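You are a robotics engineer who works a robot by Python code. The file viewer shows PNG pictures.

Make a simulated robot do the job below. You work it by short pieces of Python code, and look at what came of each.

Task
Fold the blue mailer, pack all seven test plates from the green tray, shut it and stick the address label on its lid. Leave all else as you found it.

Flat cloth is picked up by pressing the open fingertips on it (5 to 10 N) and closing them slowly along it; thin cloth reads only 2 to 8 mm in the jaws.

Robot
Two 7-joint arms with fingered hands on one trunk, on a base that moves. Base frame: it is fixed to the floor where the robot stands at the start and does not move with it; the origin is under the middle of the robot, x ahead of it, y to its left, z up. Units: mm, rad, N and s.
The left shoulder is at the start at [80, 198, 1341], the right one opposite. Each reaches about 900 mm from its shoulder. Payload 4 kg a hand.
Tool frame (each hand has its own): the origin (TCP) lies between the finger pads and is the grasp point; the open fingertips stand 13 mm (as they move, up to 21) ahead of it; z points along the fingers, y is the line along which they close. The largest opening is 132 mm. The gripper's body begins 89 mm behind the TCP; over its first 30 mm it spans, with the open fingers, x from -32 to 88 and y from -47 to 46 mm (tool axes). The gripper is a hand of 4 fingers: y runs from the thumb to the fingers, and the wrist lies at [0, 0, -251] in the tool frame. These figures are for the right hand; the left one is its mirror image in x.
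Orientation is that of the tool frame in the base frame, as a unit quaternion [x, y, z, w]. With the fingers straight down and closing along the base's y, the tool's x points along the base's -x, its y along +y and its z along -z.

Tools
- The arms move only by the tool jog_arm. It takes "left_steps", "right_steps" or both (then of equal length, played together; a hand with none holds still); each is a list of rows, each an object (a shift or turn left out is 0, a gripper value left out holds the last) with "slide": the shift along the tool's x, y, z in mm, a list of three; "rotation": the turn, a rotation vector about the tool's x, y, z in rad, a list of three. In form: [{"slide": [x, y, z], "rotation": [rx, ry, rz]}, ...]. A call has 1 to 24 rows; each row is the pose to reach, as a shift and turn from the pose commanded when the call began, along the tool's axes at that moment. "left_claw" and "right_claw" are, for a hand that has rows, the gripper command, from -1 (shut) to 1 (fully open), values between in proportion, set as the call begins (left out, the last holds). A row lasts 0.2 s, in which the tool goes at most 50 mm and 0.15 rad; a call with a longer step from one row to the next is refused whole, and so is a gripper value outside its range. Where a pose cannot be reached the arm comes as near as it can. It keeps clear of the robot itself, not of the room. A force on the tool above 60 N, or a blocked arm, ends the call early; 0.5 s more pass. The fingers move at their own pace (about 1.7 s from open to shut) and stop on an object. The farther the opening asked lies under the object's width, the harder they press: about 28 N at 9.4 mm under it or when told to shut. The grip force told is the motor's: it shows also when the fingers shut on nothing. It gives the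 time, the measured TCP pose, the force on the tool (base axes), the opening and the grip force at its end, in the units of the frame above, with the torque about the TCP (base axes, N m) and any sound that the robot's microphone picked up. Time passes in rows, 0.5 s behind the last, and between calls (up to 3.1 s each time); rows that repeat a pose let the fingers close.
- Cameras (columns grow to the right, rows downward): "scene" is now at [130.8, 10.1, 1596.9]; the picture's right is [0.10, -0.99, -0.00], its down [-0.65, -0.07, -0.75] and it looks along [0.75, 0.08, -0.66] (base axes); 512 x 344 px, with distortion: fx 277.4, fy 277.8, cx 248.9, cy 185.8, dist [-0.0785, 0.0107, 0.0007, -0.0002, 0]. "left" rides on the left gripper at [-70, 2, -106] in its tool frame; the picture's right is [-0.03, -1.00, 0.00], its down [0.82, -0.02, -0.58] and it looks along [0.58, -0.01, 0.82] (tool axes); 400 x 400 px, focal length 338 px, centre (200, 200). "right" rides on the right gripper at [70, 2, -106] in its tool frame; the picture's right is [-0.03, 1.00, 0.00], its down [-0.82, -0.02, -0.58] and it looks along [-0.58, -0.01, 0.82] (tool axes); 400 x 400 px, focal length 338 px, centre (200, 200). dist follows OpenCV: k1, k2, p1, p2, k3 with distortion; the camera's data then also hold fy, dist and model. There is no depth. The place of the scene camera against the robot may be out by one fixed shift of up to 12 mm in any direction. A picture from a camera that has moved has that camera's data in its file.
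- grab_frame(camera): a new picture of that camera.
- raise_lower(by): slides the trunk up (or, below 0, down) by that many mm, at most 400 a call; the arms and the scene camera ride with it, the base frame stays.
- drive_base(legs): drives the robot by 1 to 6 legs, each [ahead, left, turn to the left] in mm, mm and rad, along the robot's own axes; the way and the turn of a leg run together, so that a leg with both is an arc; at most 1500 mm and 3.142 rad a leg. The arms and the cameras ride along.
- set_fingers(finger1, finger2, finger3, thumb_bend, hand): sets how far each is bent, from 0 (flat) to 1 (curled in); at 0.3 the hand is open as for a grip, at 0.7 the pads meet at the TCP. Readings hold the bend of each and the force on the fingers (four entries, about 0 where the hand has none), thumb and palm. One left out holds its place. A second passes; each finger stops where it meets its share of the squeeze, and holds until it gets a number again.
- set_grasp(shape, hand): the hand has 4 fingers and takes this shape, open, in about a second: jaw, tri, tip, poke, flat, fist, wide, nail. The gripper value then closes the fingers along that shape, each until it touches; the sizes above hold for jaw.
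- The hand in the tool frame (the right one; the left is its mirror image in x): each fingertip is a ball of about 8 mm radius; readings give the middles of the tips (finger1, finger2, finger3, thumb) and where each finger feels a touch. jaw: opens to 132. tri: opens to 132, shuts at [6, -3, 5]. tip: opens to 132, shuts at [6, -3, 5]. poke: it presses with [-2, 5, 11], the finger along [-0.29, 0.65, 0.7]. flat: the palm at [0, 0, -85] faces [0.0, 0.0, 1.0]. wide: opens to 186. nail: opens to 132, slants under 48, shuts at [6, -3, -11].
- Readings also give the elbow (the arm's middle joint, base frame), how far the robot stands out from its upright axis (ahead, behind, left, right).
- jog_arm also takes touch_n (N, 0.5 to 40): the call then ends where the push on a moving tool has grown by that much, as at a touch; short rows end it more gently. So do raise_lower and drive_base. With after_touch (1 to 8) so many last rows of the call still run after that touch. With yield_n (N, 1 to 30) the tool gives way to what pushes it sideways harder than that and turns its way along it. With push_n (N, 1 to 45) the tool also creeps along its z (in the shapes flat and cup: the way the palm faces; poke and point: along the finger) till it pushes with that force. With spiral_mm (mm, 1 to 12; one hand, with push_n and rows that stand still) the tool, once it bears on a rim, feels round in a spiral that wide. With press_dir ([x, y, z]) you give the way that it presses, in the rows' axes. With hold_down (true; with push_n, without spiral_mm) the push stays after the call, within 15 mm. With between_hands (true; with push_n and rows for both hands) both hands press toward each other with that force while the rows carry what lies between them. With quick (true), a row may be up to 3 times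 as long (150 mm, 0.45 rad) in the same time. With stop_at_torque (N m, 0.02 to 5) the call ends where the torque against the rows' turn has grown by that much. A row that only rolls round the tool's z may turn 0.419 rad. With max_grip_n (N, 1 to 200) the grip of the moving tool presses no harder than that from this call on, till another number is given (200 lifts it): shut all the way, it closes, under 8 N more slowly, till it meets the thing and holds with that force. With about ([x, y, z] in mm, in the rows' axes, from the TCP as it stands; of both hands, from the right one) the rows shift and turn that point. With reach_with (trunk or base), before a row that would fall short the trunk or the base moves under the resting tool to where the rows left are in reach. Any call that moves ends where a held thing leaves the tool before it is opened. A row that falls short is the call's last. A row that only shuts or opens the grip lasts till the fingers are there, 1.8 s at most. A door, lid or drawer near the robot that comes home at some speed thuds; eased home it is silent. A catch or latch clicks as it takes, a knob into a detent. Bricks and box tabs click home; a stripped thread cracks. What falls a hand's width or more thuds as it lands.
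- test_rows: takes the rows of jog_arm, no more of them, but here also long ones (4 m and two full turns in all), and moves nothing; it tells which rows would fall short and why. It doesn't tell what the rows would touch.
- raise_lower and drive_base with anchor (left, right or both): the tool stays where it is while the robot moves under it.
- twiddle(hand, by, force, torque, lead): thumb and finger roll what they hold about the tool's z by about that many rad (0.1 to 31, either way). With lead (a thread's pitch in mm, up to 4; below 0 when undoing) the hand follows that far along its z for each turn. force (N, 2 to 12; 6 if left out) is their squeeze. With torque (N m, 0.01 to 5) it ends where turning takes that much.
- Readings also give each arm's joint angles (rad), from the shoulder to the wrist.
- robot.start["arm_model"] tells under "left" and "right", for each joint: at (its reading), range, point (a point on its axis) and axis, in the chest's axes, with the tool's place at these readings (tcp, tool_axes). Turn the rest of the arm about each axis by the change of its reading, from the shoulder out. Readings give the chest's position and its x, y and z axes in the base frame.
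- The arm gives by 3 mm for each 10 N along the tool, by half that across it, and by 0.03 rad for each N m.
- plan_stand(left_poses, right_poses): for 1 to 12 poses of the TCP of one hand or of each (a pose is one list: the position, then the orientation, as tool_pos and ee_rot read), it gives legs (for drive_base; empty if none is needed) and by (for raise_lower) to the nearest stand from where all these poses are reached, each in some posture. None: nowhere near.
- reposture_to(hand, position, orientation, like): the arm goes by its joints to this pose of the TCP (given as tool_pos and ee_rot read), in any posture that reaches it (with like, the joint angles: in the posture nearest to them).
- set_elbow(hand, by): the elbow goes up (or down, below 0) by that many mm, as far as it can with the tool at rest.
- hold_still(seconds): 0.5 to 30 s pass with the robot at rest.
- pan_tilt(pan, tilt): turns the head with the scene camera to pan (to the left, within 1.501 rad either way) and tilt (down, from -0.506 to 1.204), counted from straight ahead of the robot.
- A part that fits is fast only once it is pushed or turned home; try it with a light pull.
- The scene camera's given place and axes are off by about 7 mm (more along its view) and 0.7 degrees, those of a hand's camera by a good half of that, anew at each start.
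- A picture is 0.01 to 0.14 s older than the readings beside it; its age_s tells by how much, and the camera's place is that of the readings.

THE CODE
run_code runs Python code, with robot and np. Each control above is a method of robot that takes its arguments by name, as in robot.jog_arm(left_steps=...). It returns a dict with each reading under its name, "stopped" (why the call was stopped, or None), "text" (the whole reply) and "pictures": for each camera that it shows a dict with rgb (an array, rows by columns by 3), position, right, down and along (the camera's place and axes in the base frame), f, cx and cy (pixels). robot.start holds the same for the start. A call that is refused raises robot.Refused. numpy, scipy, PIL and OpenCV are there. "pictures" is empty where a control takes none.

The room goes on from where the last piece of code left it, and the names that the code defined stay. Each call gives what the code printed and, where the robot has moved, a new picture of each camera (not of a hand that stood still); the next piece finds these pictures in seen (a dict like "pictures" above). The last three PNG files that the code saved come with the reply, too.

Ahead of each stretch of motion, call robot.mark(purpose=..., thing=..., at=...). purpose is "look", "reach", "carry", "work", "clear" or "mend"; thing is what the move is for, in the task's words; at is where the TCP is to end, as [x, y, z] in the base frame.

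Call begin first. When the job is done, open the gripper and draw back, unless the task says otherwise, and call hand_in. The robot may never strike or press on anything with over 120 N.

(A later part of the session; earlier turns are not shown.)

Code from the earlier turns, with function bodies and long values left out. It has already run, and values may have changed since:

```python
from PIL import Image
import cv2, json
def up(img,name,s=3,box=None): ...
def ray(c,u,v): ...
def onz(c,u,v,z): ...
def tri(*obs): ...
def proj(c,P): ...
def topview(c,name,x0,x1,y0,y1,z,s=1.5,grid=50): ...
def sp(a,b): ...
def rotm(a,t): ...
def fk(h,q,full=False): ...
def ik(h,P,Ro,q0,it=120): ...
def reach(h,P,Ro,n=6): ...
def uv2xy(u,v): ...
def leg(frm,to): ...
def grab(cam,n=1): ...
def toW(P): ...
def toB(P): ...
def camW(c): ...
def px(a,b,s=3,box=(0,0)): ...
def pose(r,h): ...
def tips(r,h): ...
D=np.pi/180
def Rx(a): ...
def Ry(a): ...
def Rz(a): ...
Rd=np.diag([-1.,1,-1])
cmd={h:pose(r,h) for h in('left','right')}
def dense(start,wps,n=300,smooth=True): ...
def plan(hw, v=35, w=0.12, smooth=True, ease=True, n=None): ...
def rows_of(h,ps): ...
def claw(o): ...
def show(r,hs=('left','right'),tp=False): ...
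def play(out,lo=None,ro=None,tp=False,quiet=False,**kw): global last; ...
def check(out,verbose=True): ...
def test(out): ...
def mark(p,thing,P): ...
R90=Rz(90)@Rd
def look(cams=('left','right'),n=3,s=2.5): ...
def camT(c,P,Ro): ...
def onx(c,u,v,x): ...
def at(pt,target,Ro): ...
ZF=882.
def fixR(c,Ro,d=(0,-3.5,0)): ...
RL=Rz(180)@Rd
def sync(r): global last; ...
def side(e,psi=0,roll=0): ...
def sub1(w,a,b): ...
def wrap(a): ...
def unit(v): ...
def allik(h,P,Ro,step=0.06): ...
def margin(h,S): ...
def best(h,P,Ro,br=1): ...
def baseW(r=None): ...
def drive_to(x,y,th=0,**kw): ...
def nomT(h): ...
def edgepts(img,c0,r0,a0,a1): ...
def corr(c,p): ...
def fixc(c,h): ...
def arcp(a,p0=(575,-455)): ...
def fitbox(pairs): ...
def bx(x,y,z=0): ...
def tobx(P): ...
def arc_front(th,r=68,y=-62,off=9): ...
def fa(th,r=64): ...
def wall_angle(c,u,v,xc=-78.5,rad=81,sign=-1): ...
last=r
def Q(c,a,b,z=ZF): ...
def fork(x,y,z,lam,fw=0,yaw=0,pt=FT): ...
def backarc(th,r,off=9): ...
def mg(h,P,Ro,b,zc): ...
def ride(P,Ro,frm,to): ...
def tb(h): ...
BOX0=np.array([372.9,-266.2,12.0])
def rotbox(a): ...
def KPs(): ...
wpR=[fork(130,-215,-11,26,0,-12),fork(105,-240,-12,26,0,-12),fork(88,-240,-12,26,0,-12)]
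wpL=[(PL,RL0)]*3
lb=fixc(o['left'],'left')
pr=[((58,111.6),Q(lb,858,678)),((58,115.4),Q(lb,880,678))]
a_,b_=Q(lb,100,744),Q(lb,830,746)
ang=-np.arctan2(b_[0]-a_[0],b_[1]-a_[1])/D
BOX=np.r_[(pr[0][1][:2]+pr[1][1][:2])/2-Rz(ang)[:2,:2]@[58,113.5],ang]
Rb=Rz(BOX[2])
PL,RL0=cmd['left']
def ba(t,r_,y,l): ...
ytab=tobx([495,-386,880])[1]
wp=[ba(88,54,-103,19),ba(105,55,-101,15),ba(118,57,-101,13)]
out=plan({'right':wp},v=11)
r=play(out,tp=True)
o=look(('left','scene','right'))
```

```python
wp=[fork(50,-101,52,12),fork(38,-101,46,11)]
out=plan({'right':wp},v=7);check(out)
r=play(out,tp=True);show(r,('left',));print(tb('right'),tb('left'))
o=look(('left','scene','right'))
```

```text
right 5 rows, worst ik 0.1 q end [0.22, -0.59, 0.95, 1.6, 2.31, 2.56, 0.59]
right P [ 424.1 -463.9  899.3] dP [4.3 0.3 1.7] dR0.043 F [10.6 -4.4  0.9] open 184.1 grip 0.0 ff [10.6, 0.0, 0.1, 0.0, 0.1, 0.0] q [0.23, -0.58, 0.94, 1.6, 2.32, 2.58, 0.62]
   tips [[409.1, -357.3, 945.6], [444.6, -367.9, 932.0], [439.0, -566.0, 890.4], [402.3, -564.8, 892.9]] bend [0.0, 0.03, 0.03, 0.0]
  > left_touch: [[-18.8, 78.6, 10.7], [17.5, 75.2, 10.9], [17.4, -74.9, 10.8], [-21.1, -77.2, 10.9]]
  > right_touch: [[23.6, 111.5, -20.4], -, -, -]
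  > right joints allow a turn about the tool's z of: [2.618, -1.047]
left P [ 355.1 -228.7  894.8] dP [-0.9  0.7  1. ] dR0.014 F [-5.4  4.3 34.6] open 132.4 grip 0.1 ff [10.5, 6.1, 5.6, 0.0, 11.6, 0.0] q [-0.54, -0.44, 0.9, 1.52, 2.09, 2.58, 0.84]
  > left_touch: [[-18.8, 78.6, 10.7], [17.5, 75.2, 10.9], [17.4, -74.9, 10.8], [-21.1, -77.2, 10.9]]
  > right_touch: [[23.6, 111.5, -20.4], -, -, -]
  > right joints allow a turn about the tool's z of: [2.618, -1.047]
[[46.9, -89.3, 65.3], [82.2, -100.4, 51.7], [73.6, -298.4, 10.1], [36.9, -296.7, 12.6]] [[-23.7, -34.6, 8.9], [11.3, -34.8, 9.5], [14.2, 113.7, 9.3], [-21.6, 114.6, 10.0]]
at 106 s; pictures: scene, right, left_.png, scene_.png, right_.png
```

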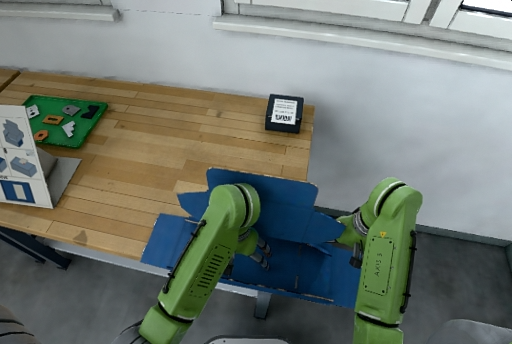

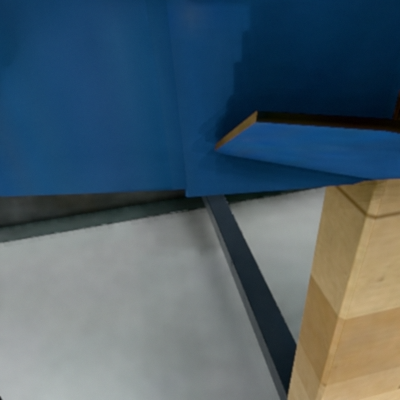

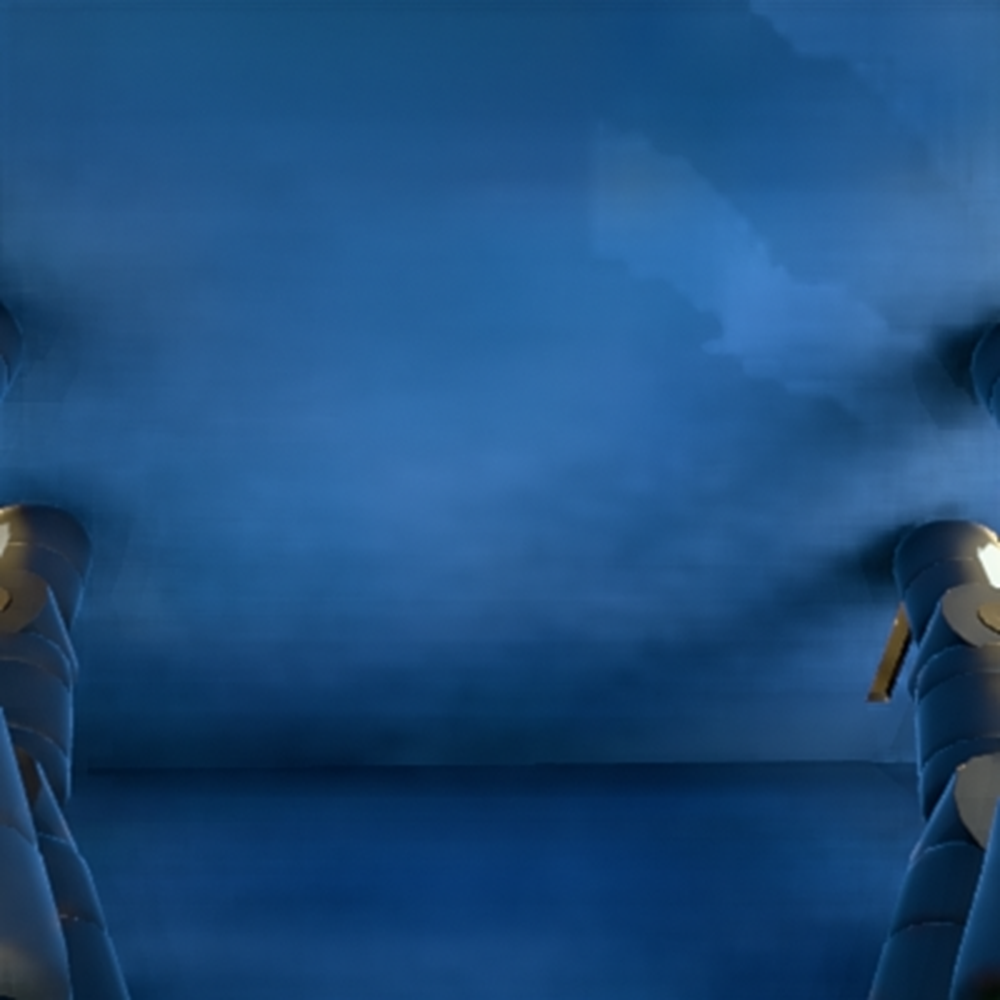

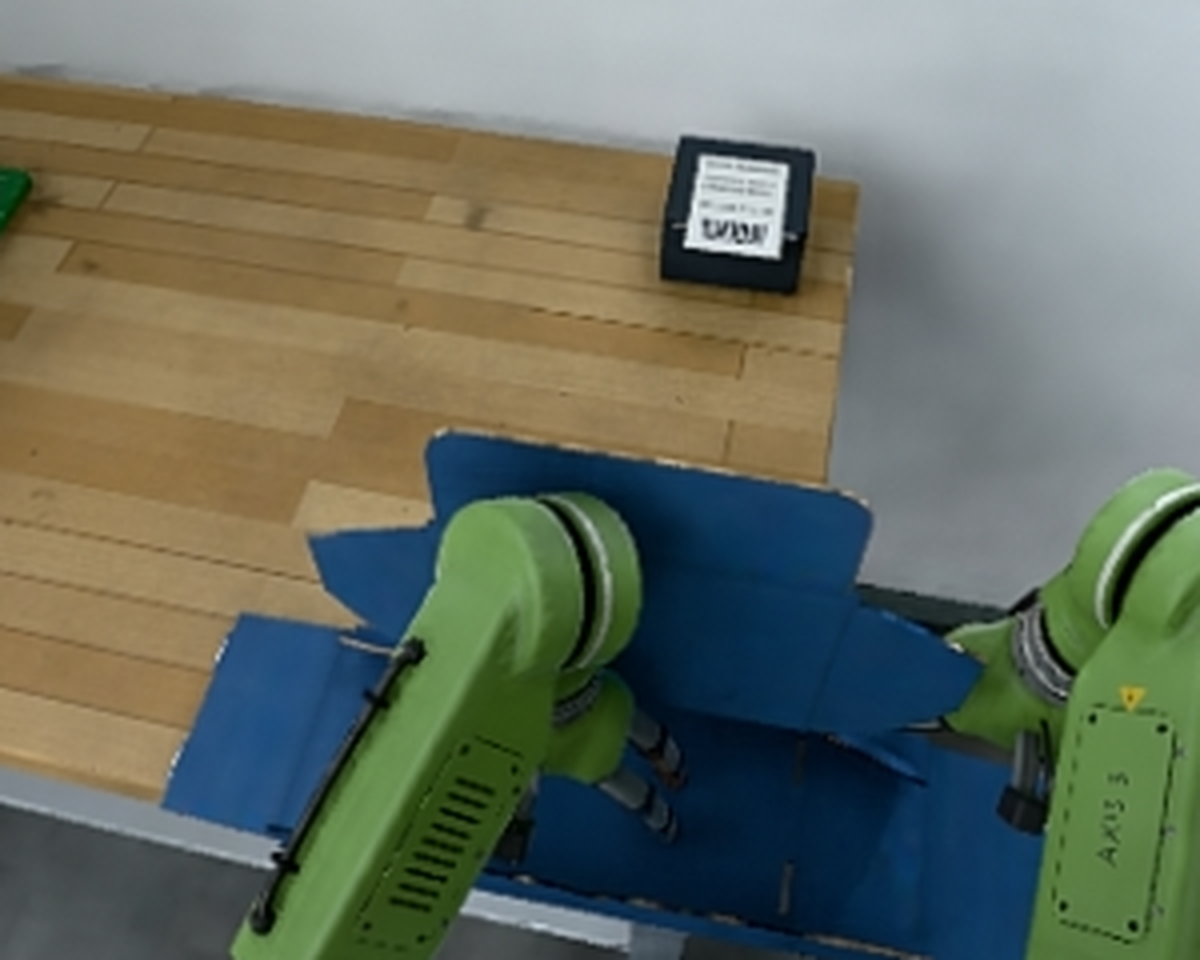

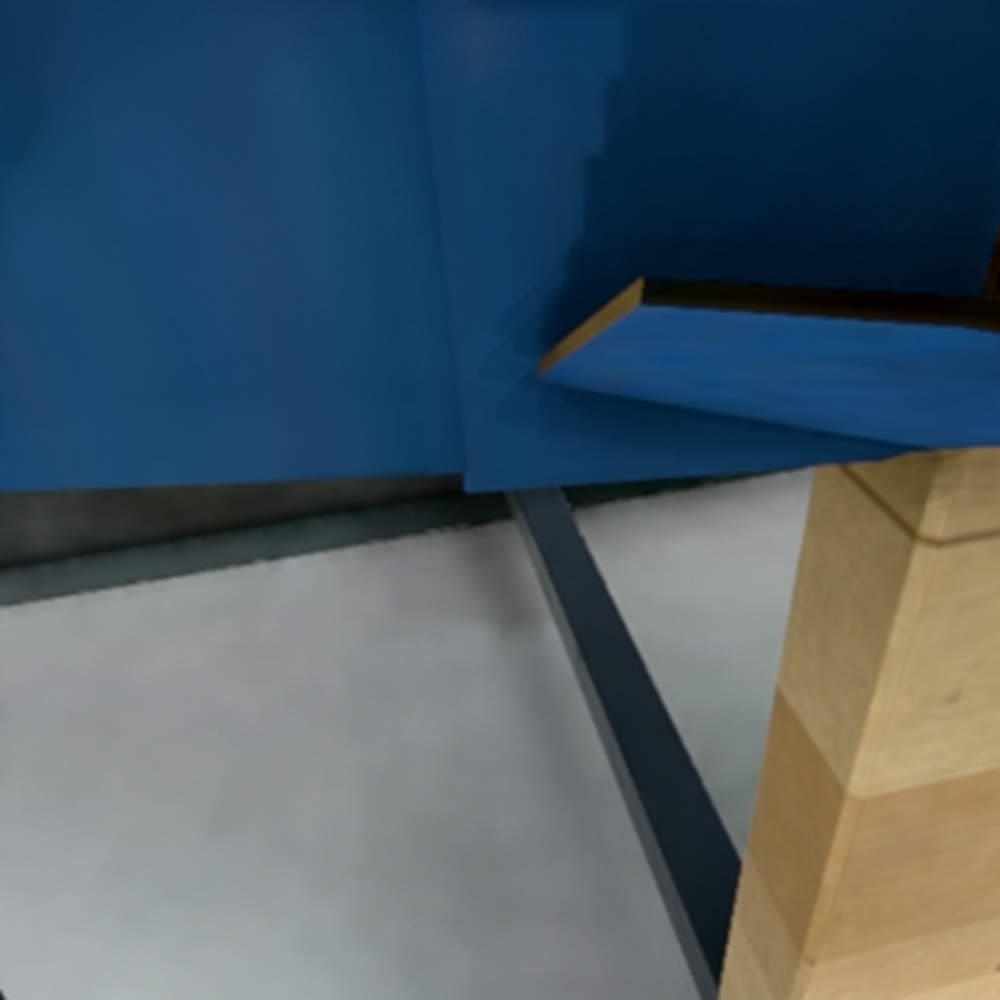

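```python
wp=[fork(31,-101,42,11),fork(60,-103,44,12),fork(100,-118,42,13),fork(98,-168,42,13)]
out=plan({'right':wp},v=15);check(out)
r=play(out,tp=True);show(r,('left',));print(tb('right'),tb('left'))
o=look(('left','scene','right'))
```

```text
right 10 rows, worst ik 0.2 q end [0.43, -0.35, 0.93, 1.33, 2.35, 2.55, 0.4]
right P [ 482.3 -527.9  890.7] dP [1.5 1.3 0.4] dR0.010 F [-0.5 -0.4 -0.5] open 184.1 grip 0.1 ff [0.0, 0.0, 0.0, 0.0, 0.1, 0.0] q [0.42, -0.34, 0.91, 1.35, 2.35, 2.56, 0.41]
   tips [[463.6, -432.4, 924.3], [499.5, -432.0, 925.5], [500.4, -629.4, 880.0], [463.7, -629.4, 882.2]] bend [0.01, 0.03, 0.03, 0.0]
  > left_touch: [[-19.7, 78.0, 10.9], [17.9, 73.6, 12.0], [16.2, -75.7, 11.2], [-19.6, -76.2, 10.5]]
  > right joints allow a turn about the tool's z of: [2.793, -3.665]
left P [ 355.2 -229.4  892.9] dP [-0.8 -0.  -0.9] dR0.010 F [-2.1  1.  32.1] open 131.6 grip 0.0 ff [12.8, 2.5, 4.6, 0.0, 13.1, 0.1] q [-0.54, -0.44, 0.89, 1.52, 2.1, 2.58, 0.85]
  > left_touch: [[-19.7, 78.0, 10.9], [17.9, 73.6, 12.0], [16.2, -75.7, 11.2], [-19.6, -76.2, 10.5]]
  > right joints allow a turn about the tool's z of: [2.793, -3.665]
[[100.2, -165.2, 44.0], [136.1, -165.4, 45.2], [134.0, -362.7, -0.3], [97.3, -362.1, 1.9]] [[-23.8, -33.8, 7.6], [11.4, -34.0, 7.9], [14.4, 113.5, 7.6], [-21.7, 113.8, 7.6]]
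at 110 s; pictures: scene, right, left_.png, scene_.png, right_.png
```

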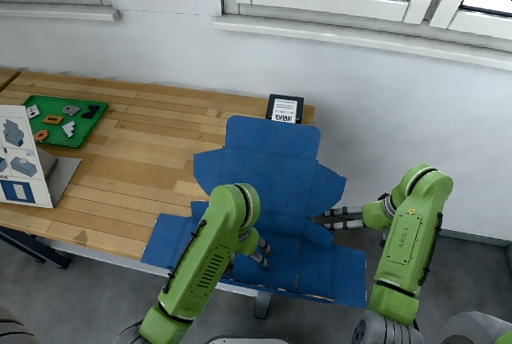

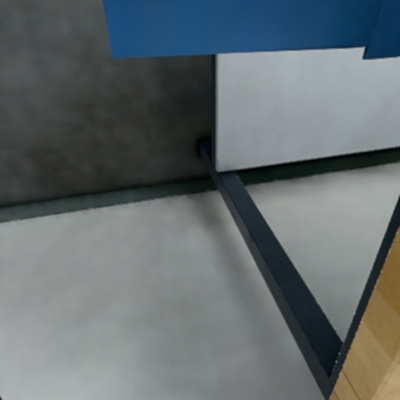

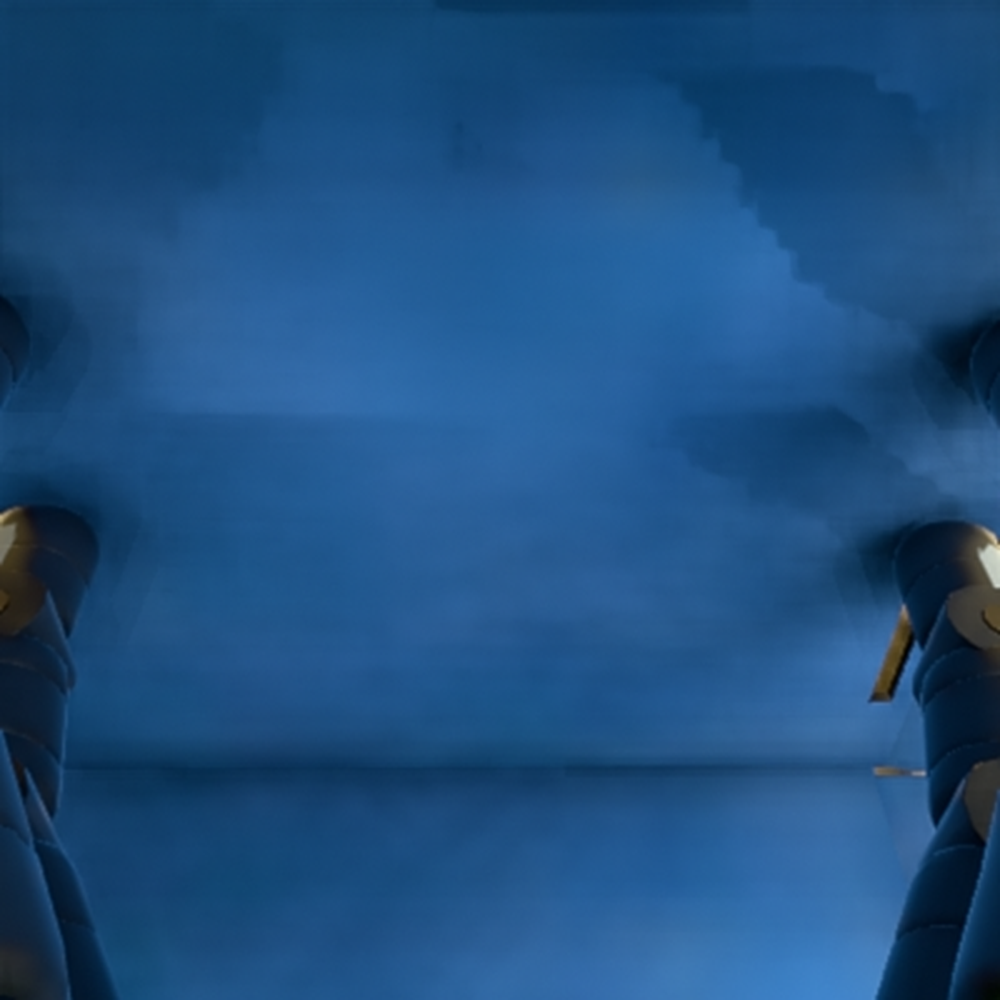

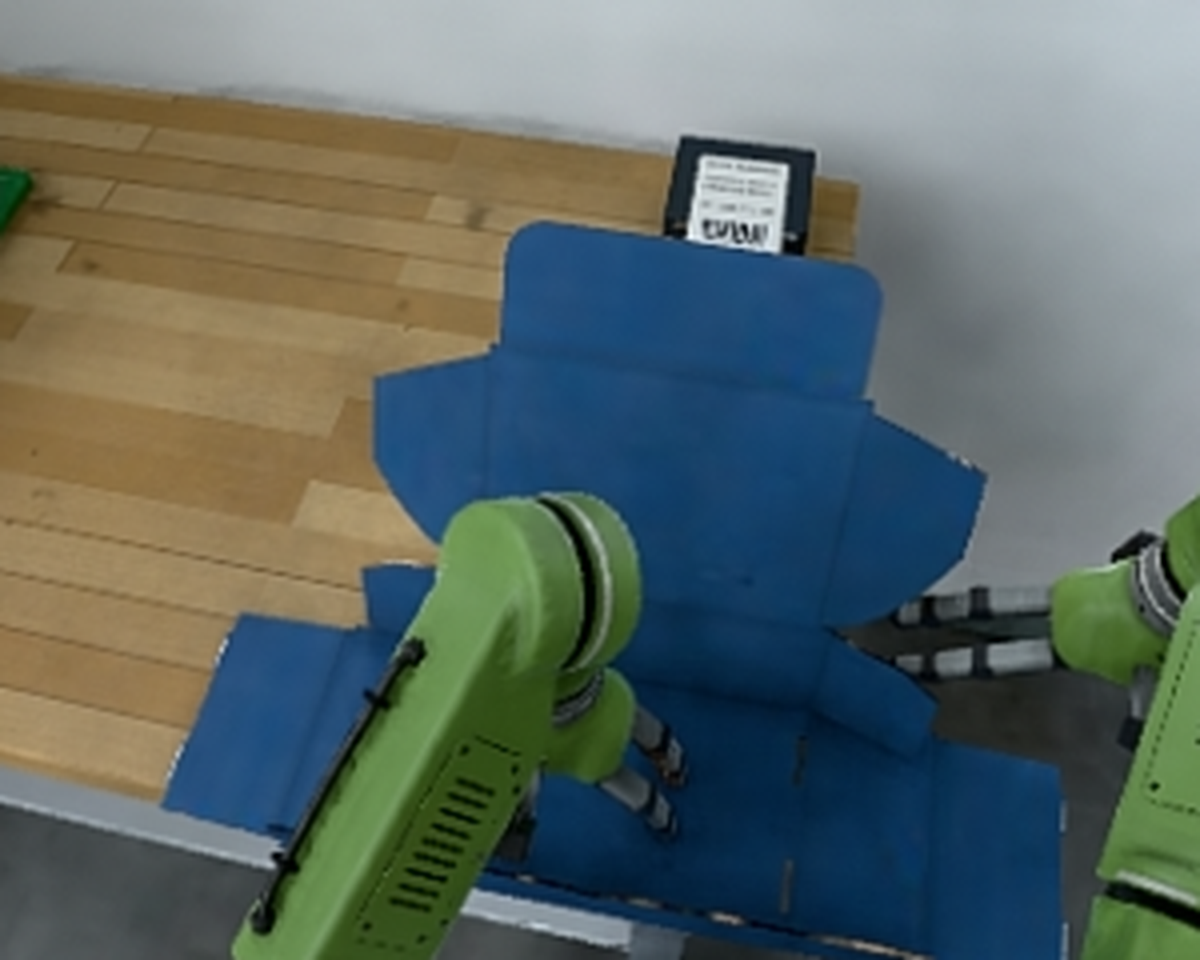

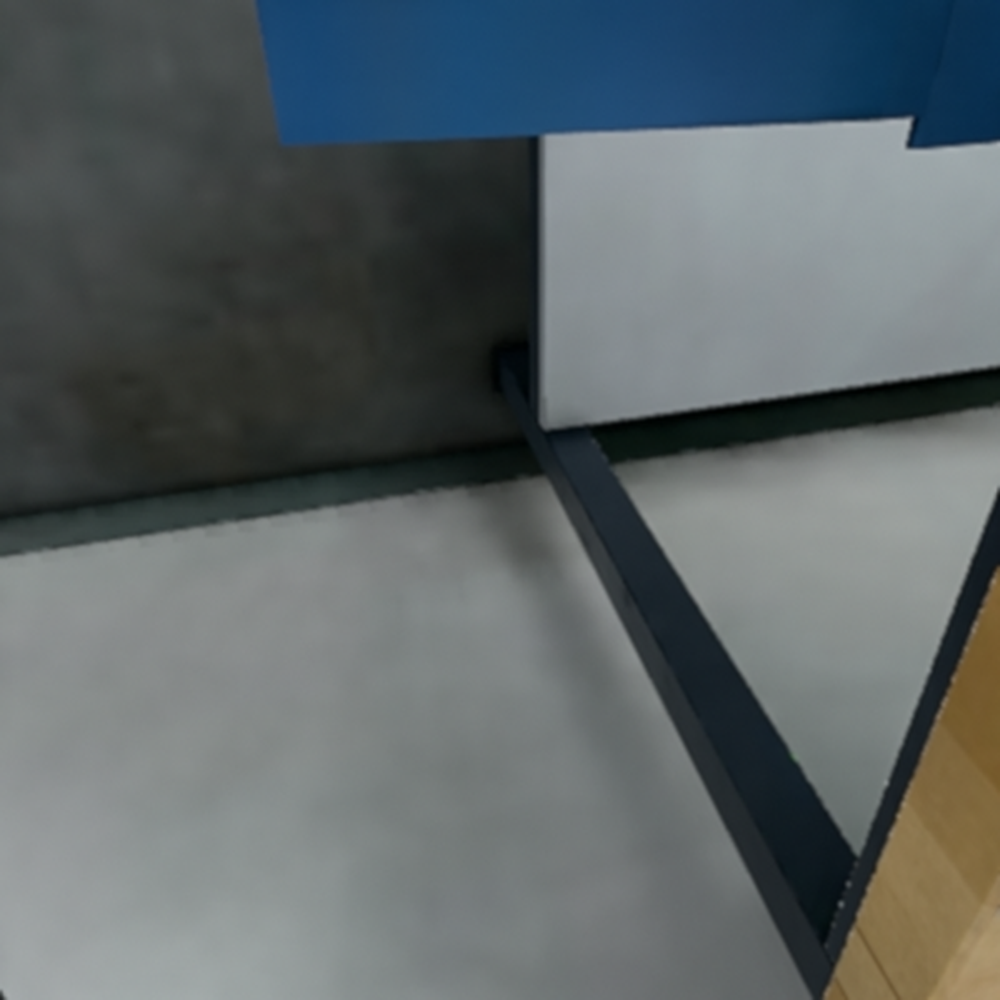

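```python
XF=79.5;YS=119.5;HW=81.5
def panels(a):
    g=lambda k:a.get(k,0)
    out={}
    def fr(o_,Rm): return lambda pts_:np.array([o_+Rm@np.array([u,v,0.]) for u,v in pts_])
    o0=np.array([0,0,1.])
    out['floor']=fr(o0,np.eye(3))([(-XF,-YS),(XF,-YS),(XF,YS),(-XF,YS)])
    for s in(1,-1):
        for k in(1,-1): out['slot%d%d'%(s,k)]=fr(o0,np.eye(3))([(25.5*k,111.6*s),(58*k,111.6*s),(58*k,115.4*s),(25.5*k,115.4*s)])
    for nm,sx in(('back',1),('front',-1)):
        ow=o0+[sx*XF,0,0];Rw=Ry(-sx*g(nm));out[nm]=fr(ow,Rw)([(0,-YS),(sx*HW,-YS),(sx*HW,YS),(0,YS)])
        for sn,s in(('R',-1),('L',1)):
            oe=ow+Rw@[0,s*(YS-1.5),0];Re=Rw@Rx(s*g(nm+'ear'+sn))
            out[nm+'ear'+sn]=fr(oe,Re)([(sx*2,0),(sx*4,s*75),(sx*63,s*75),(sx*75,s*50),(sx*79,0)])
        if sx==1:
            ol=ow+Rw@[HW,0,0];Rl=Rw@Ry(-g('lid'));out['lid']=fr(ol,Rl)([(0,-110),(154,-108),(154,108),(0,110)])
            ot=ol+Rl@[154,0,0];out['tuck']=fr(ot,Rl@Ry(-g('tuck')))([(0,-105),(65,-103),(77,-92),(77,92),(65,103),(0,105)])
            for sn,s in(('R',-1),('L',1)):
                out['dust'+sn]=fr(ol+Rl@[0,s*108,0],Rl@Rx(s*g('dust'+sn)))([(3,0),(14,s*28),(40,s*57),(72,s*75),(127,s*75),(152,0)])
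    for sn,s in(('R',-1),('L',1)):
        os_=o0+[0,s*YS,0];Rs=Rx(s*g('side'+sn));out['side'+sn]=fr(os_,Rs)([(-XF,0),(-XF,s*84),(XF,s*84),(XF,0)])
        o2_=os_+Rs@[0,s*84,0];R2=Rs@Rx(s*g('roll'+sn)/2);o3=o2_+R2@[0,s*6,0];R3=R2@Rx(s*g('roll'+sn)/2)
        out['inner'+sn]=fr(o3,R3)([(-76,0),(-72.5,s*78.5),(72.5,s*78.5),(76,0)])
    return out
SOFF=np.zeros(3)
def fixs(c): d=dict(c);d['position']=c['position']+SOFF;return d
def overlay(c,a,name,s=4,box=None,skip=()):
    im=Image.fromarray(np.asarray(c['rgb']).astype(np.uint8));box=box or (0,0,im.width,im.height)
    im=np.array(im.crop(box).resize((int((box[2]-box[0])*s),int((box[3]-box[1])*s)),Image.LANCZOS))
    for k,P in panels(a).items():
        if any(k.startswith(q) for q in skip): continue
        Pw=np.array([bx(*q) for q in P])
        for i in range(len(Pw)):
            seg=np.linspace(Pw[i],Pw[(i+1)%len(Pw)],12);zz=(seg-c['position'])@c['along'];seg=seg[zz>8]
            if len(seg)<2: continue
            uv=(proj(c,seg)-box[:2]+0.5)*s
            if np.abs(uv).max()<2e4: cv2.polylines(im,[np.round(uv*8).astype(np.int32)],False,(255,220,0),1,cv2.LINE_AA,3)
    Image.fromarray(im).save(name)
lb=fixc(o['left'],'left')
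a_,b_=Q(lb,100,768),Q(lb,830,768);print([tobx(v) for v in(a_,b_,Q(lb,868,701),Q(lb,890,701))])
def S4(a,b): return px(a,b,4,(100,60))
sc=o['scene']
print([tobx(onz(sc,*S4(*v),ZF)) for v in[(803,736),(796,784),(790,860),(785,911),(810,706),(241,614),(162,805)]])
ANG=dict(front=86,back=78,lid=-8,backearR=35)
overlay(sc,ANG,'a.png',5,(130,100,390,320))
```

```text
[array([ 75.6, -45.5,   1.7]), array([ 76. , 108.8,   1.7]), array([ 54.8, 111.4,   1.7]), array([ 54.8, 115.7,   1.7])]
[array([  58.7, -115.5,    1.7]), array([  24.6, -114.5,    1.7]), array([ -25.7, -116.1,    1.7]), array([ -57.6, -116.6,    1.7]), array([  81.2, -118. ,    1.7]), array([ 70.4, 287.3,   1.7]), array([-73.1, 286.5,   1.7])]
at 110 s; pictures: a.png
```

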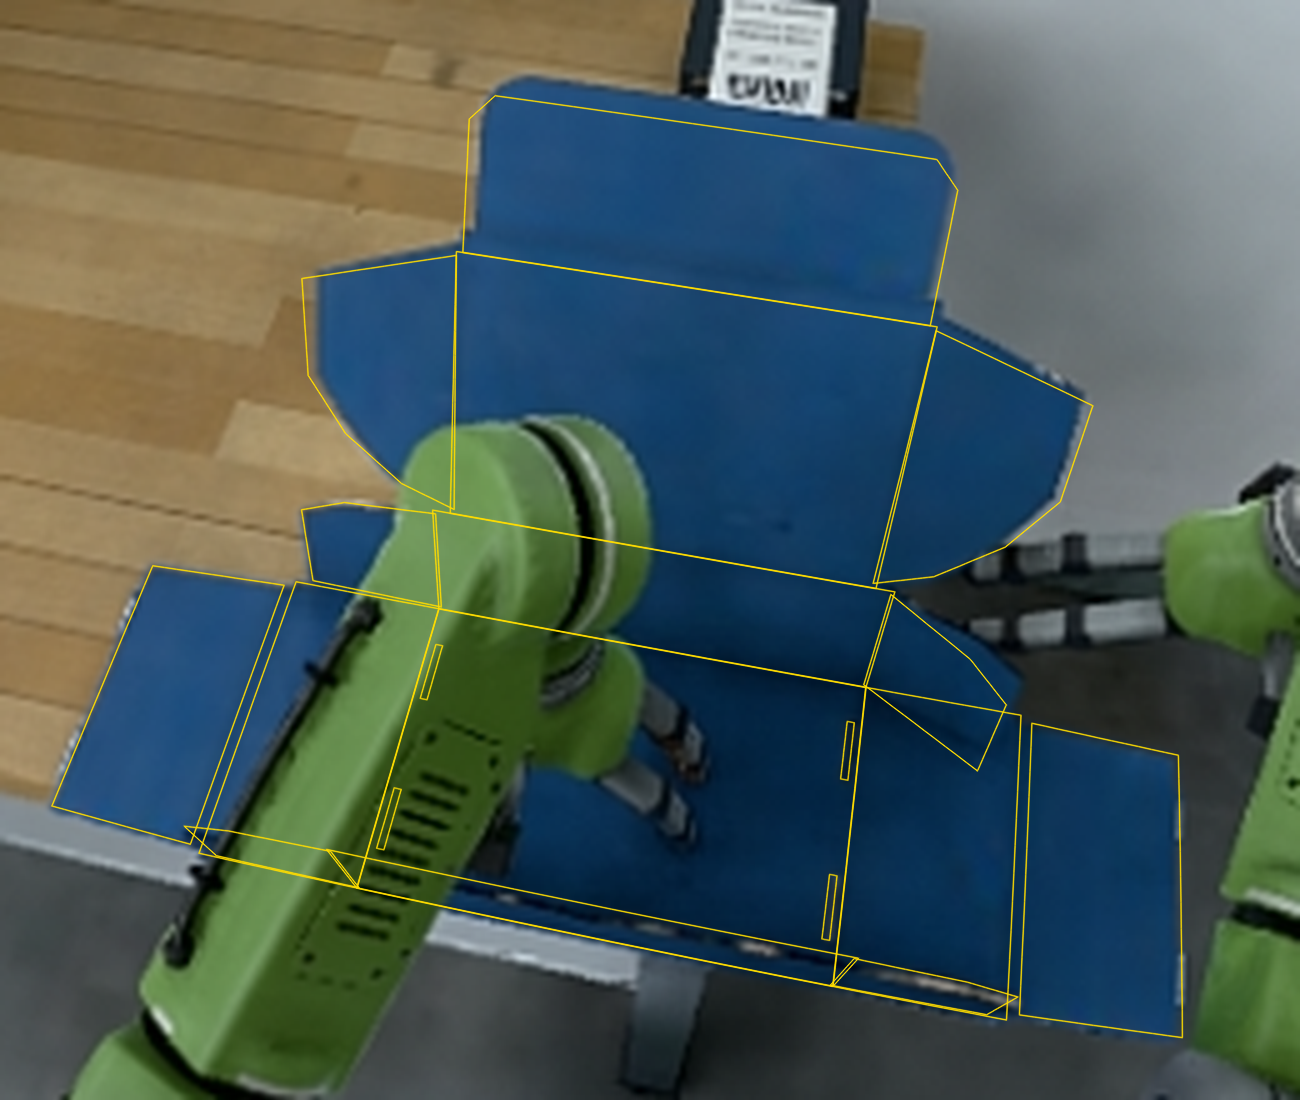

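```python
FT=last['right_fingertips'][0];print(FT)
L_=10
wpB=[fork(70,-172,50,12),fork(42,-159,52,L_),fork(22,-139,52,L_),fork(6,-119,52,L_),fork(5,-96,52,L_)]
wpC=[fork(0,-135,54,L_),fork(-45,-205,58,L_),fork(-130,-212,56,L_),fork(-136,-180,52,L_),fork(-101,-171,52,L_),fork(-76,-159,52,L_),fork(-57,-139,52,L_),fork(-40,-119,52,L_),fork(-39,-96,52,L_)]
out=plan({'right':wpB+wpC},v=18);check(out);t=test(out)
```

```text
[18.2, 100.7, -11.5]
right 30 rows, worst ik 0.2 q end [0.19, -0.77, 0.81, 1.96, 2.23, 2.65, 0.55]
right hand would fall short: row 11, 12, 13, 14, 15, 16, 17, 18, 19, 20, 21 (row 11: the arm would meet the robot's body; short by 37.0 mm and 0.0 rad; another posture of the arm reaches the last pose; with reach_with the robot looks for a place from which the rows are in reach)
right fingertips at the last pose, as now bent (base frame): [[417.0, 278.0, 933.0], [426.0, 243.0, 934.0], [233.0, 196.0, 899.0], [223.0, 232.0, 901.0]]
at 110 s; pictures: scene
```

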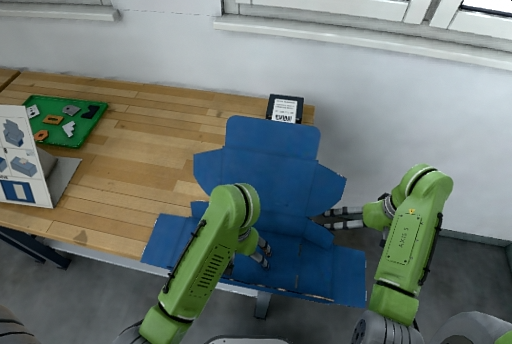

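```python
mark('work','right back ear of the blue mailer',wpB[-1][0])
out=plan({'right':wpB+[fork(2,-135,54,L_),fork(-8,-212,58,L_)]},v=17)
r=play(out,tp=True)
o=look(('scene','right'))
overlay(o['scene'],dict(ANG,front=82,lid=-12,backearR=78),'scene_.png',5,(130,100,390,320))
MIR=np.diag([1,-1,1.]);MX=np.diag([-1,1,1.])
def forkL(x,y,z,lam,fw=0,yaw=0,pt=None):
    pt=FTL if pt is None else pt
    return at(pt,bx(x,y,z),Rb@Rz(-yaw)@Ry(-fw)@Rx(-lam)@RL)
FTL=[-18,-100.7,-11.5]
def KPl(): return {'B0':forkL(105,175,52,10),'B1':forkL(5,96,52,10),'C0':forkL(-136,200,52,10),'C1':forkL(-39,96,52,10),'D0':forkL(-95,265,-14,24),'D45':forkL(-18,200,118,20),'D90':forkL(-18,92,141,10),'D150':forkL(-18,60,80,0),'D180':(bx(0,116,30),Rb@RL)}
def KPr(): return {'C0':fork(-136,-200,52,10),'C1':fork(-39,-96,52,10),'D0':fork(-18,-262,-14,24),'D45':fork(-18,-200,118,20),'D90':fork(-18,-92,141,10),'D150':fork(-18,-60,80,0),'D180':(bx(0,-116,30),Rb@Rd)}
Bnow=BOX.copy();KR=KPr();BOX=Bnow+[-35,15,0];KL=KPl();pinR=(bx(10,-45,14),Rb@R90);BOX=Bnow
for b in[(-90,-290,0),(-120,-290,0),(-150,-290,0),(-120,-250,0),(-150,-250,0)]:
    print(b,{k:round(float(mg('right',*v,b,1345)),2) for k,v in KR.items()},'\n      L',{k:round(float(mg('left',*v,b,1345)),2) for k,v in KL.items()},round(mg('right',*pinR,b,1345),2))
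```

```text
STOPPED: stopped in row 15 (right hand): the arm was blocked (arm near the robot's body); the commanded pose is now the measured one
right P [ 380.9 -535.5  908. ] dP [0. 0. 0.] dR0.000 F [ 0.3  0.1 -0.5] open 184.3 grip 0.1 ff [0.0, 0.0, 0.0, 0.0, 0.0, 0.0] q [0.49, -0.74, 1.04, 1.68, 2.2, 2.68, 0.23]
   tips [[362.8, -435.6, 938.5], [397.3, -438.2, 938.9], [399.6, -637.2, 901.5], [362.9, -637.3, 903.5]] bend [0.0, 0.04, 0.03, 0.0]
  > left_touch: [[-19.9, 78.7, 11.2], [17.8, 74.1, 12.0], [17.0, -76.4, 11.8], [-19.2, -77.1, 10.5]]
  > right joints allow a turn about the tool's z of: [2.793, 0.0]
  > stops so far: 1
  > stopped in row 15 (right hand): the arm was blocked (arm near the robot's body); the commanded pose is now the measured one
(-90, -290, 0) {'C0': 0.26, 'C1': 0.39, 'D0': 0.27, 'D45': 0.16, 'D90': 0.07, 'D150': 0.23, 'D180': 0.4} 
      L {'B0': 0.45, 'B1': 0.37, 'C0': 0.15, 'C1': 0.39, 'D0': 0.29, 'D45': 0.02, 'D90': -1.0, 'D150': 0.23, 'D180': 0.4} 0.46
(-120, -290, 0) {'C0': 0.26, 'C1': 0.39, 'D0': 0.24, 'D45': 0.28, 'D90': 0.17, 'D150': 0.27, 'D180': 0.41} 
      L {'B0': 0.45, 'B1': 0.39, 'C0': 0.24, 'C1': 0.38, 'D0': 0.31, 'D45': 0.02, 'D90': 0.07, 'D150': 0.33, 'D180': 0.4} 0.55
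(-150, -290, 0) {'C0': 0.28, 'C1': 0.4, 'D0': 0.15, 'D45': 0.35, 'D90': 0.22, 'D150': 0.4, 'D180': 0.54} 
      L {'B0': 0.45, 'B1': 0.42, 'C0': 0.28, 'C1': 0.37, 'D0': 0.29, 'D45': 0.03, 'D90': 0.18, 'D150': 0.4, 'D180': 0.4} 0.55
(-120, -250, 0) {'C0': 0.27, 'C1': 0.38, 'D0': 0.2, 'D45': 0.27, 'D90': 0.18, 'D150': 0.26, 'D180': 0.4} 
      L {'B0': 0.44, 'B1': 0.41, 'C0': 0.26, 'C1': 0.41, 'D0': 0.28, 'D45': 0.11, 'D90': 0.13, 'D150': 0.4, 'D180': 0.4} 0.5
(-150, -250, 0) {'C0': 0.31, 'C1': 0.42, 'D0': 0.11, 'D45': 0.31, 'D90': 0.18, 'D150': 0.39, 'D180': 0.5} 
      L {'B0': 0.44, 'B1': 0.41, 'C0': 0.33, 'C1': 0.4, 'D0': 0.3, 'D45': 0.14, 'D90': 0.22, 'D150': 0.4, 'D180': 0.4} 0.55
at 113 s; pictures: scene, right, right_.png, scene_.png
```

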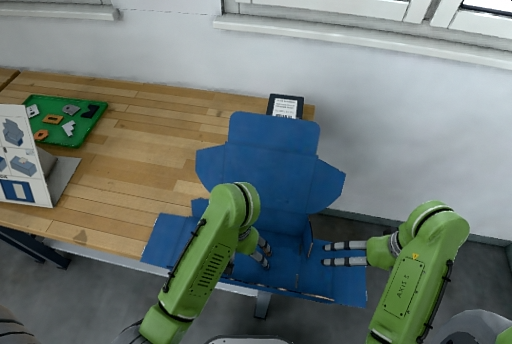

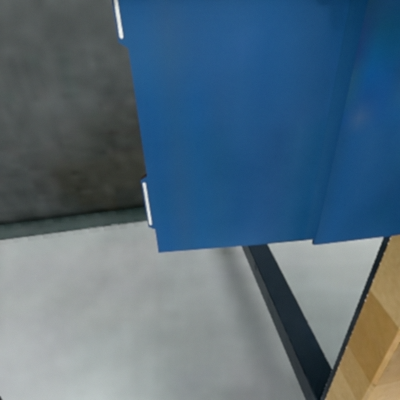

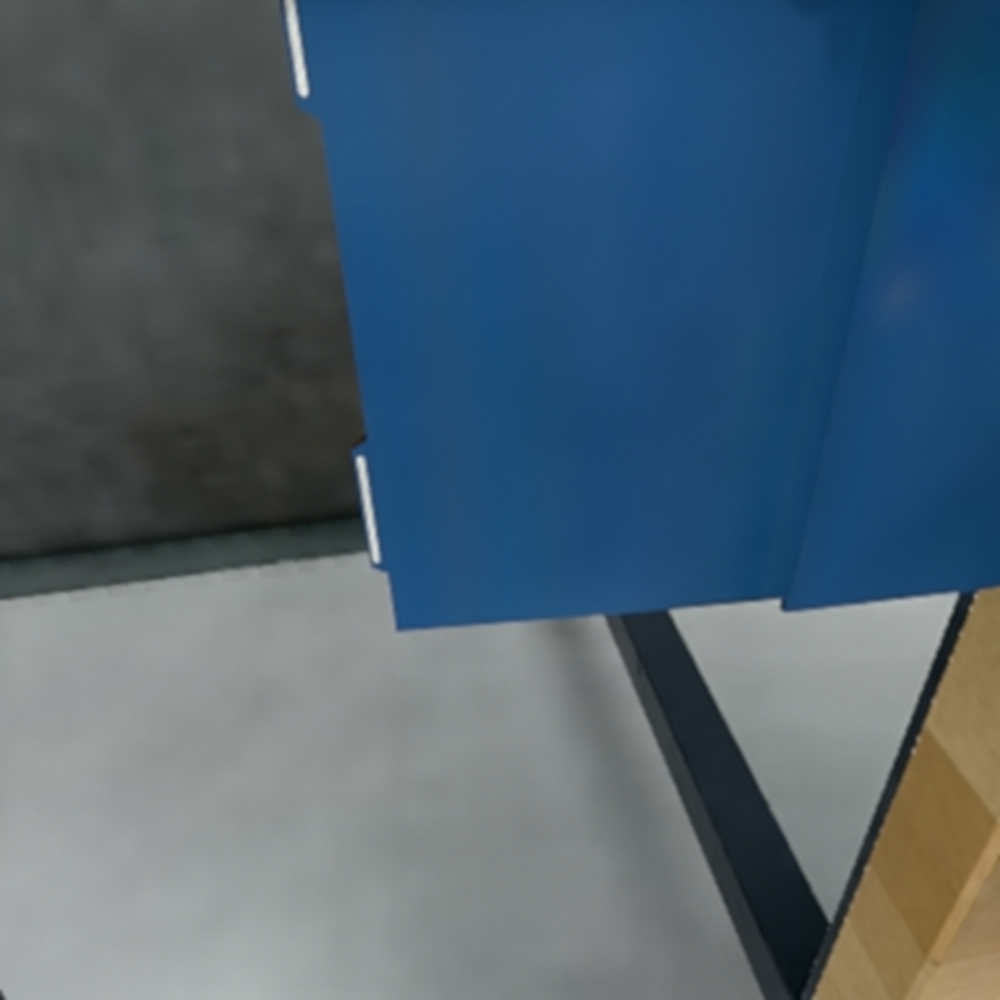

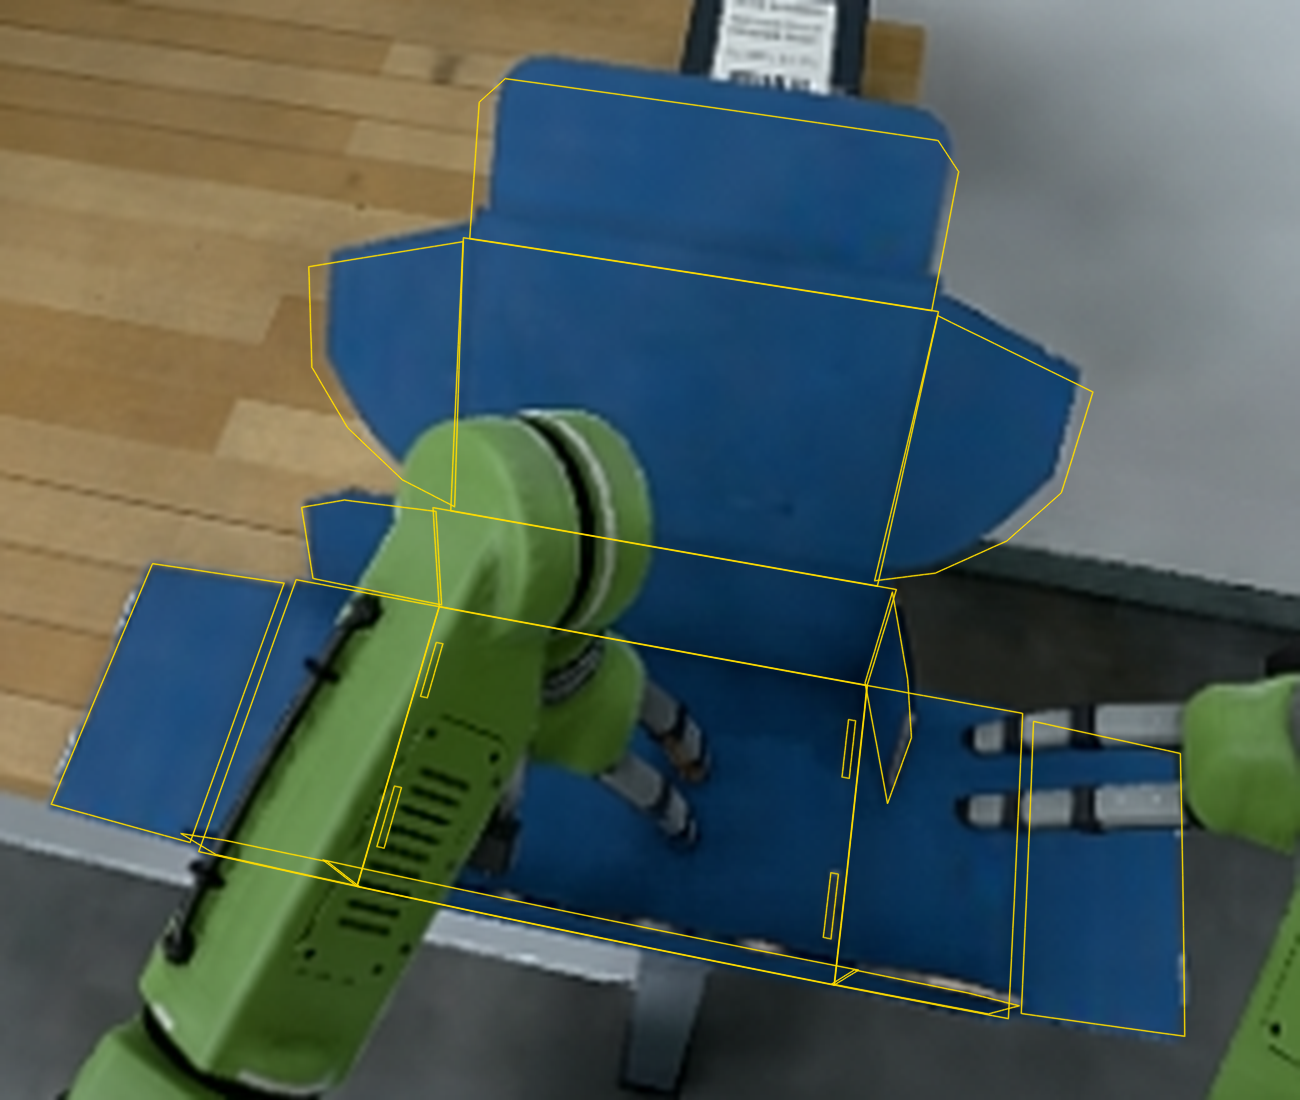

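```python
mark('reach','right front ear of the blue mailer',fork(-136,-180,52,L_)[0])
r=drive_to(-135,-265,0,anchor='both');show(r,tp=True);print(tb('left'),tb('right'))
o=look(('left',));lb=fixc(o['left'],'left')
wpC=[fork(-45,-208,58,L_),fork(-128,-214,56,L_),fork(-138,-182,52,L_),fork(-101,-171,52,L_),fork(-76,-159,52,L_),fork(-57,-139,52,L_),fork(-40,-119,52,L_),fork(-39,-95,52,L_)]
out=plan({'right':wpC+[fork(-35,-140,54,L_),fork(-22,-290,45,20)]},v=20);check(out);t=test(out)
```

```text
base [-134.169, -263.762, 0.004] None
left P [ 355.6 -229.2  892.7] dP [0. 0. 0.] dR0.000 F [-3.7 -2.5 30.9] open 130.7 grip 0.2 ff [11.6, 1.7, 11.6, 0.0, 6.4, 0.0] q [-0.38, 0.02, 0.7, 1.21, 2.18, 2.47, 0.99]
   tips [[338.6, -302.8, 887.7], [373.5, -303.4, 887.3], [373.5, -154.7, 887.7], [337.4, -155.2, 887.7]] bend [0.3, 0.3, 0.3, 0.3]
right P [ 382.8 -533.3  907.6] dP [0. 0. 0.] dR0.000 F [ 0.1 -0.  -0.3] open 184.3 grip 0.0 ff [0.0, 0.1, 0.0, 0.0, 0.0, 0.0] q [0.27, 0.04, 0.77, 1.12, 2.3, 2.56, 0.33]
   tips [[364.4, -433.5, 938.1], [398.9, -435.9, 938.5], [401.8, -634.9, 901.2], [365.1, -635.2, 903.1]] bend [0.0, 0.04, 0.03, 0.0]
  > left_touch: [[-20.5, 78.3, 10.8], [18.0, 73.2, 10.9], [16.7, -77.4, 10.7], [-19.4, -76.2, 10.5]]
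  > stops so far: 1
[[-22.8, -33.7, 7.4], [12.1, -34.8, 7.0], [14.3, 113.8, 7.4], [-21.8, 113.9, 7.4]] [[1.0, -164.8, 57.8], [35.5, -167.8, 58.2], [35.4, -366.8, 20.9], [-1.3, -366.4, 22.8]]
right 27 rows, worst ik 0.2 q end [0.58, 0.25, 0.62, 0.88, 2.46, 2.51, 0.07]
every row is in reach
right fingertips at the last pose, as now bent (base frame): [[232.0, 216.0, 928.0], [239.0, 181.0, 928.0], [55.0, 134.0, 859.0], [45.0, 170.0, 861.0]]
at 117 s; pictures: scene, left_.png
```

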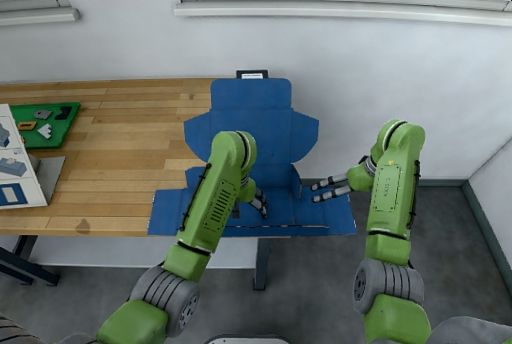

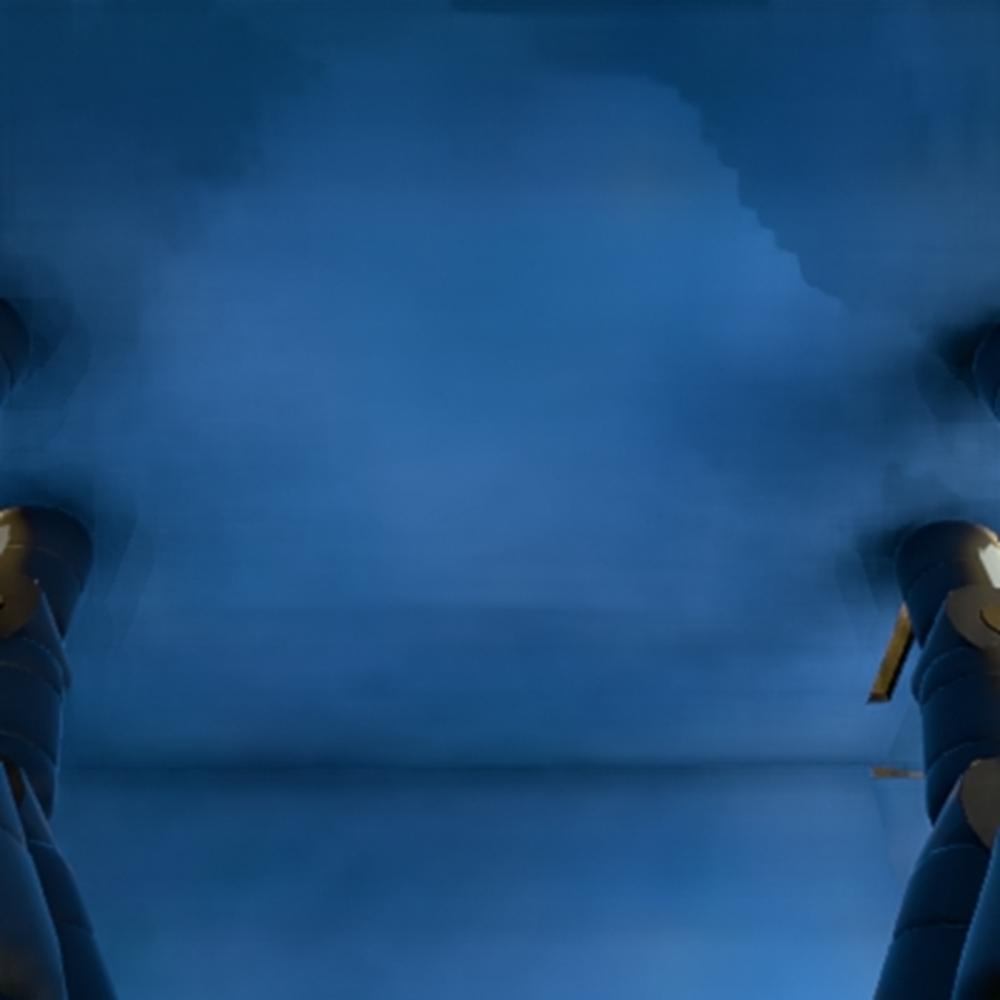

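```python
mark('work','right front ear of the blue mailer',wpC[-1][0])
out=plan({'right':wpC},v=20);r=play(out,tp=True);print(tb('right'))
mark('reach','right side wall of the blue mailer',fork(-18,-308,-5,24)[0])
out=plan({'right':[fork(-35,-150,54,L_),fork(-22,-275,42,20),fork(-18,-308,5,24)]},v=30);r=play(out,tp=True)
o=look(('scene','right'))
ANG=dict(front=82,back=74,lid=-14,backearR=77,frontearR=78)
overlay(o['scene'],ANG,'scene_.png',6,(150,70,370,260))
```

```text
right P [ 342.9 -459.1  904.9] dP [ 0.2  0.7 -0.4] dR0.003 F [ 0.3 -0.1  0. ] open 184.8 grip 0.0 ff [1.0, 0.1, 0.1, 0.1, 0.0, 0.0] q [0.11, -0.18, 0.84, 1.28, 2.3, 2.56, 0.49]
   tips [[323.9, -360.8, 935.1], [360.1, -360.2, 936.0], [362.0, -560.8, 899.0], [325.3, -561.0, 901.3]] bend [0.0, 0.01, 0.03, 0.0]
  > left_touch: [[-20.5, 77.4, 10.9], [17.5, 74.5, 11.9], [15.8, -77.7, 11.2], [-19.9, -77.3, 10.9]]
  > right_touch: [[22.5, 112.6, -12.0], -, -, -]
  > right joints allow a turn about the tool's z of: [2.618, -3.665]
  > stops so far: 1
[[-38.3, -91.5, 54.8], [-2.1, -91.4, 55.7], [-3.3, -292.0, 18.7], [-40.0, -291.7, 21.0]]
right P [ 367.  -664.6  835.5] dP [ 0.1 -1.5 -0.4] dR0.004 F [-0.7  0.3  0.1] open 184.8 grip 0.0 ff [0.1, 0.0, 0.0, 0.0, 0.0, 0.1] q [0.63, 0.42, 0.4, 0.73, 2.68, 2.25, 0.16]
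   tips [[348.3, -576.5, 888.6], [384.5, -576.2, 889.6], [385.7, -761.9, 805.2], [349.0, -762.5, 807.3]] bend [0.0, 0.01, 0.03, 0.0]
  > left_touch: [[-20.2, 78.2, 11.1], [17.4, 74.6, 11.4], [17.1, -76.4, 11.2], [-20.3, -77.1, 11.6]]
  > right joints allow a turn about the tool's z of: [2.793, -3.142]
  > stops so far: 1
at 124 s; pictures: scene, right, right_.png, scene_.png
```

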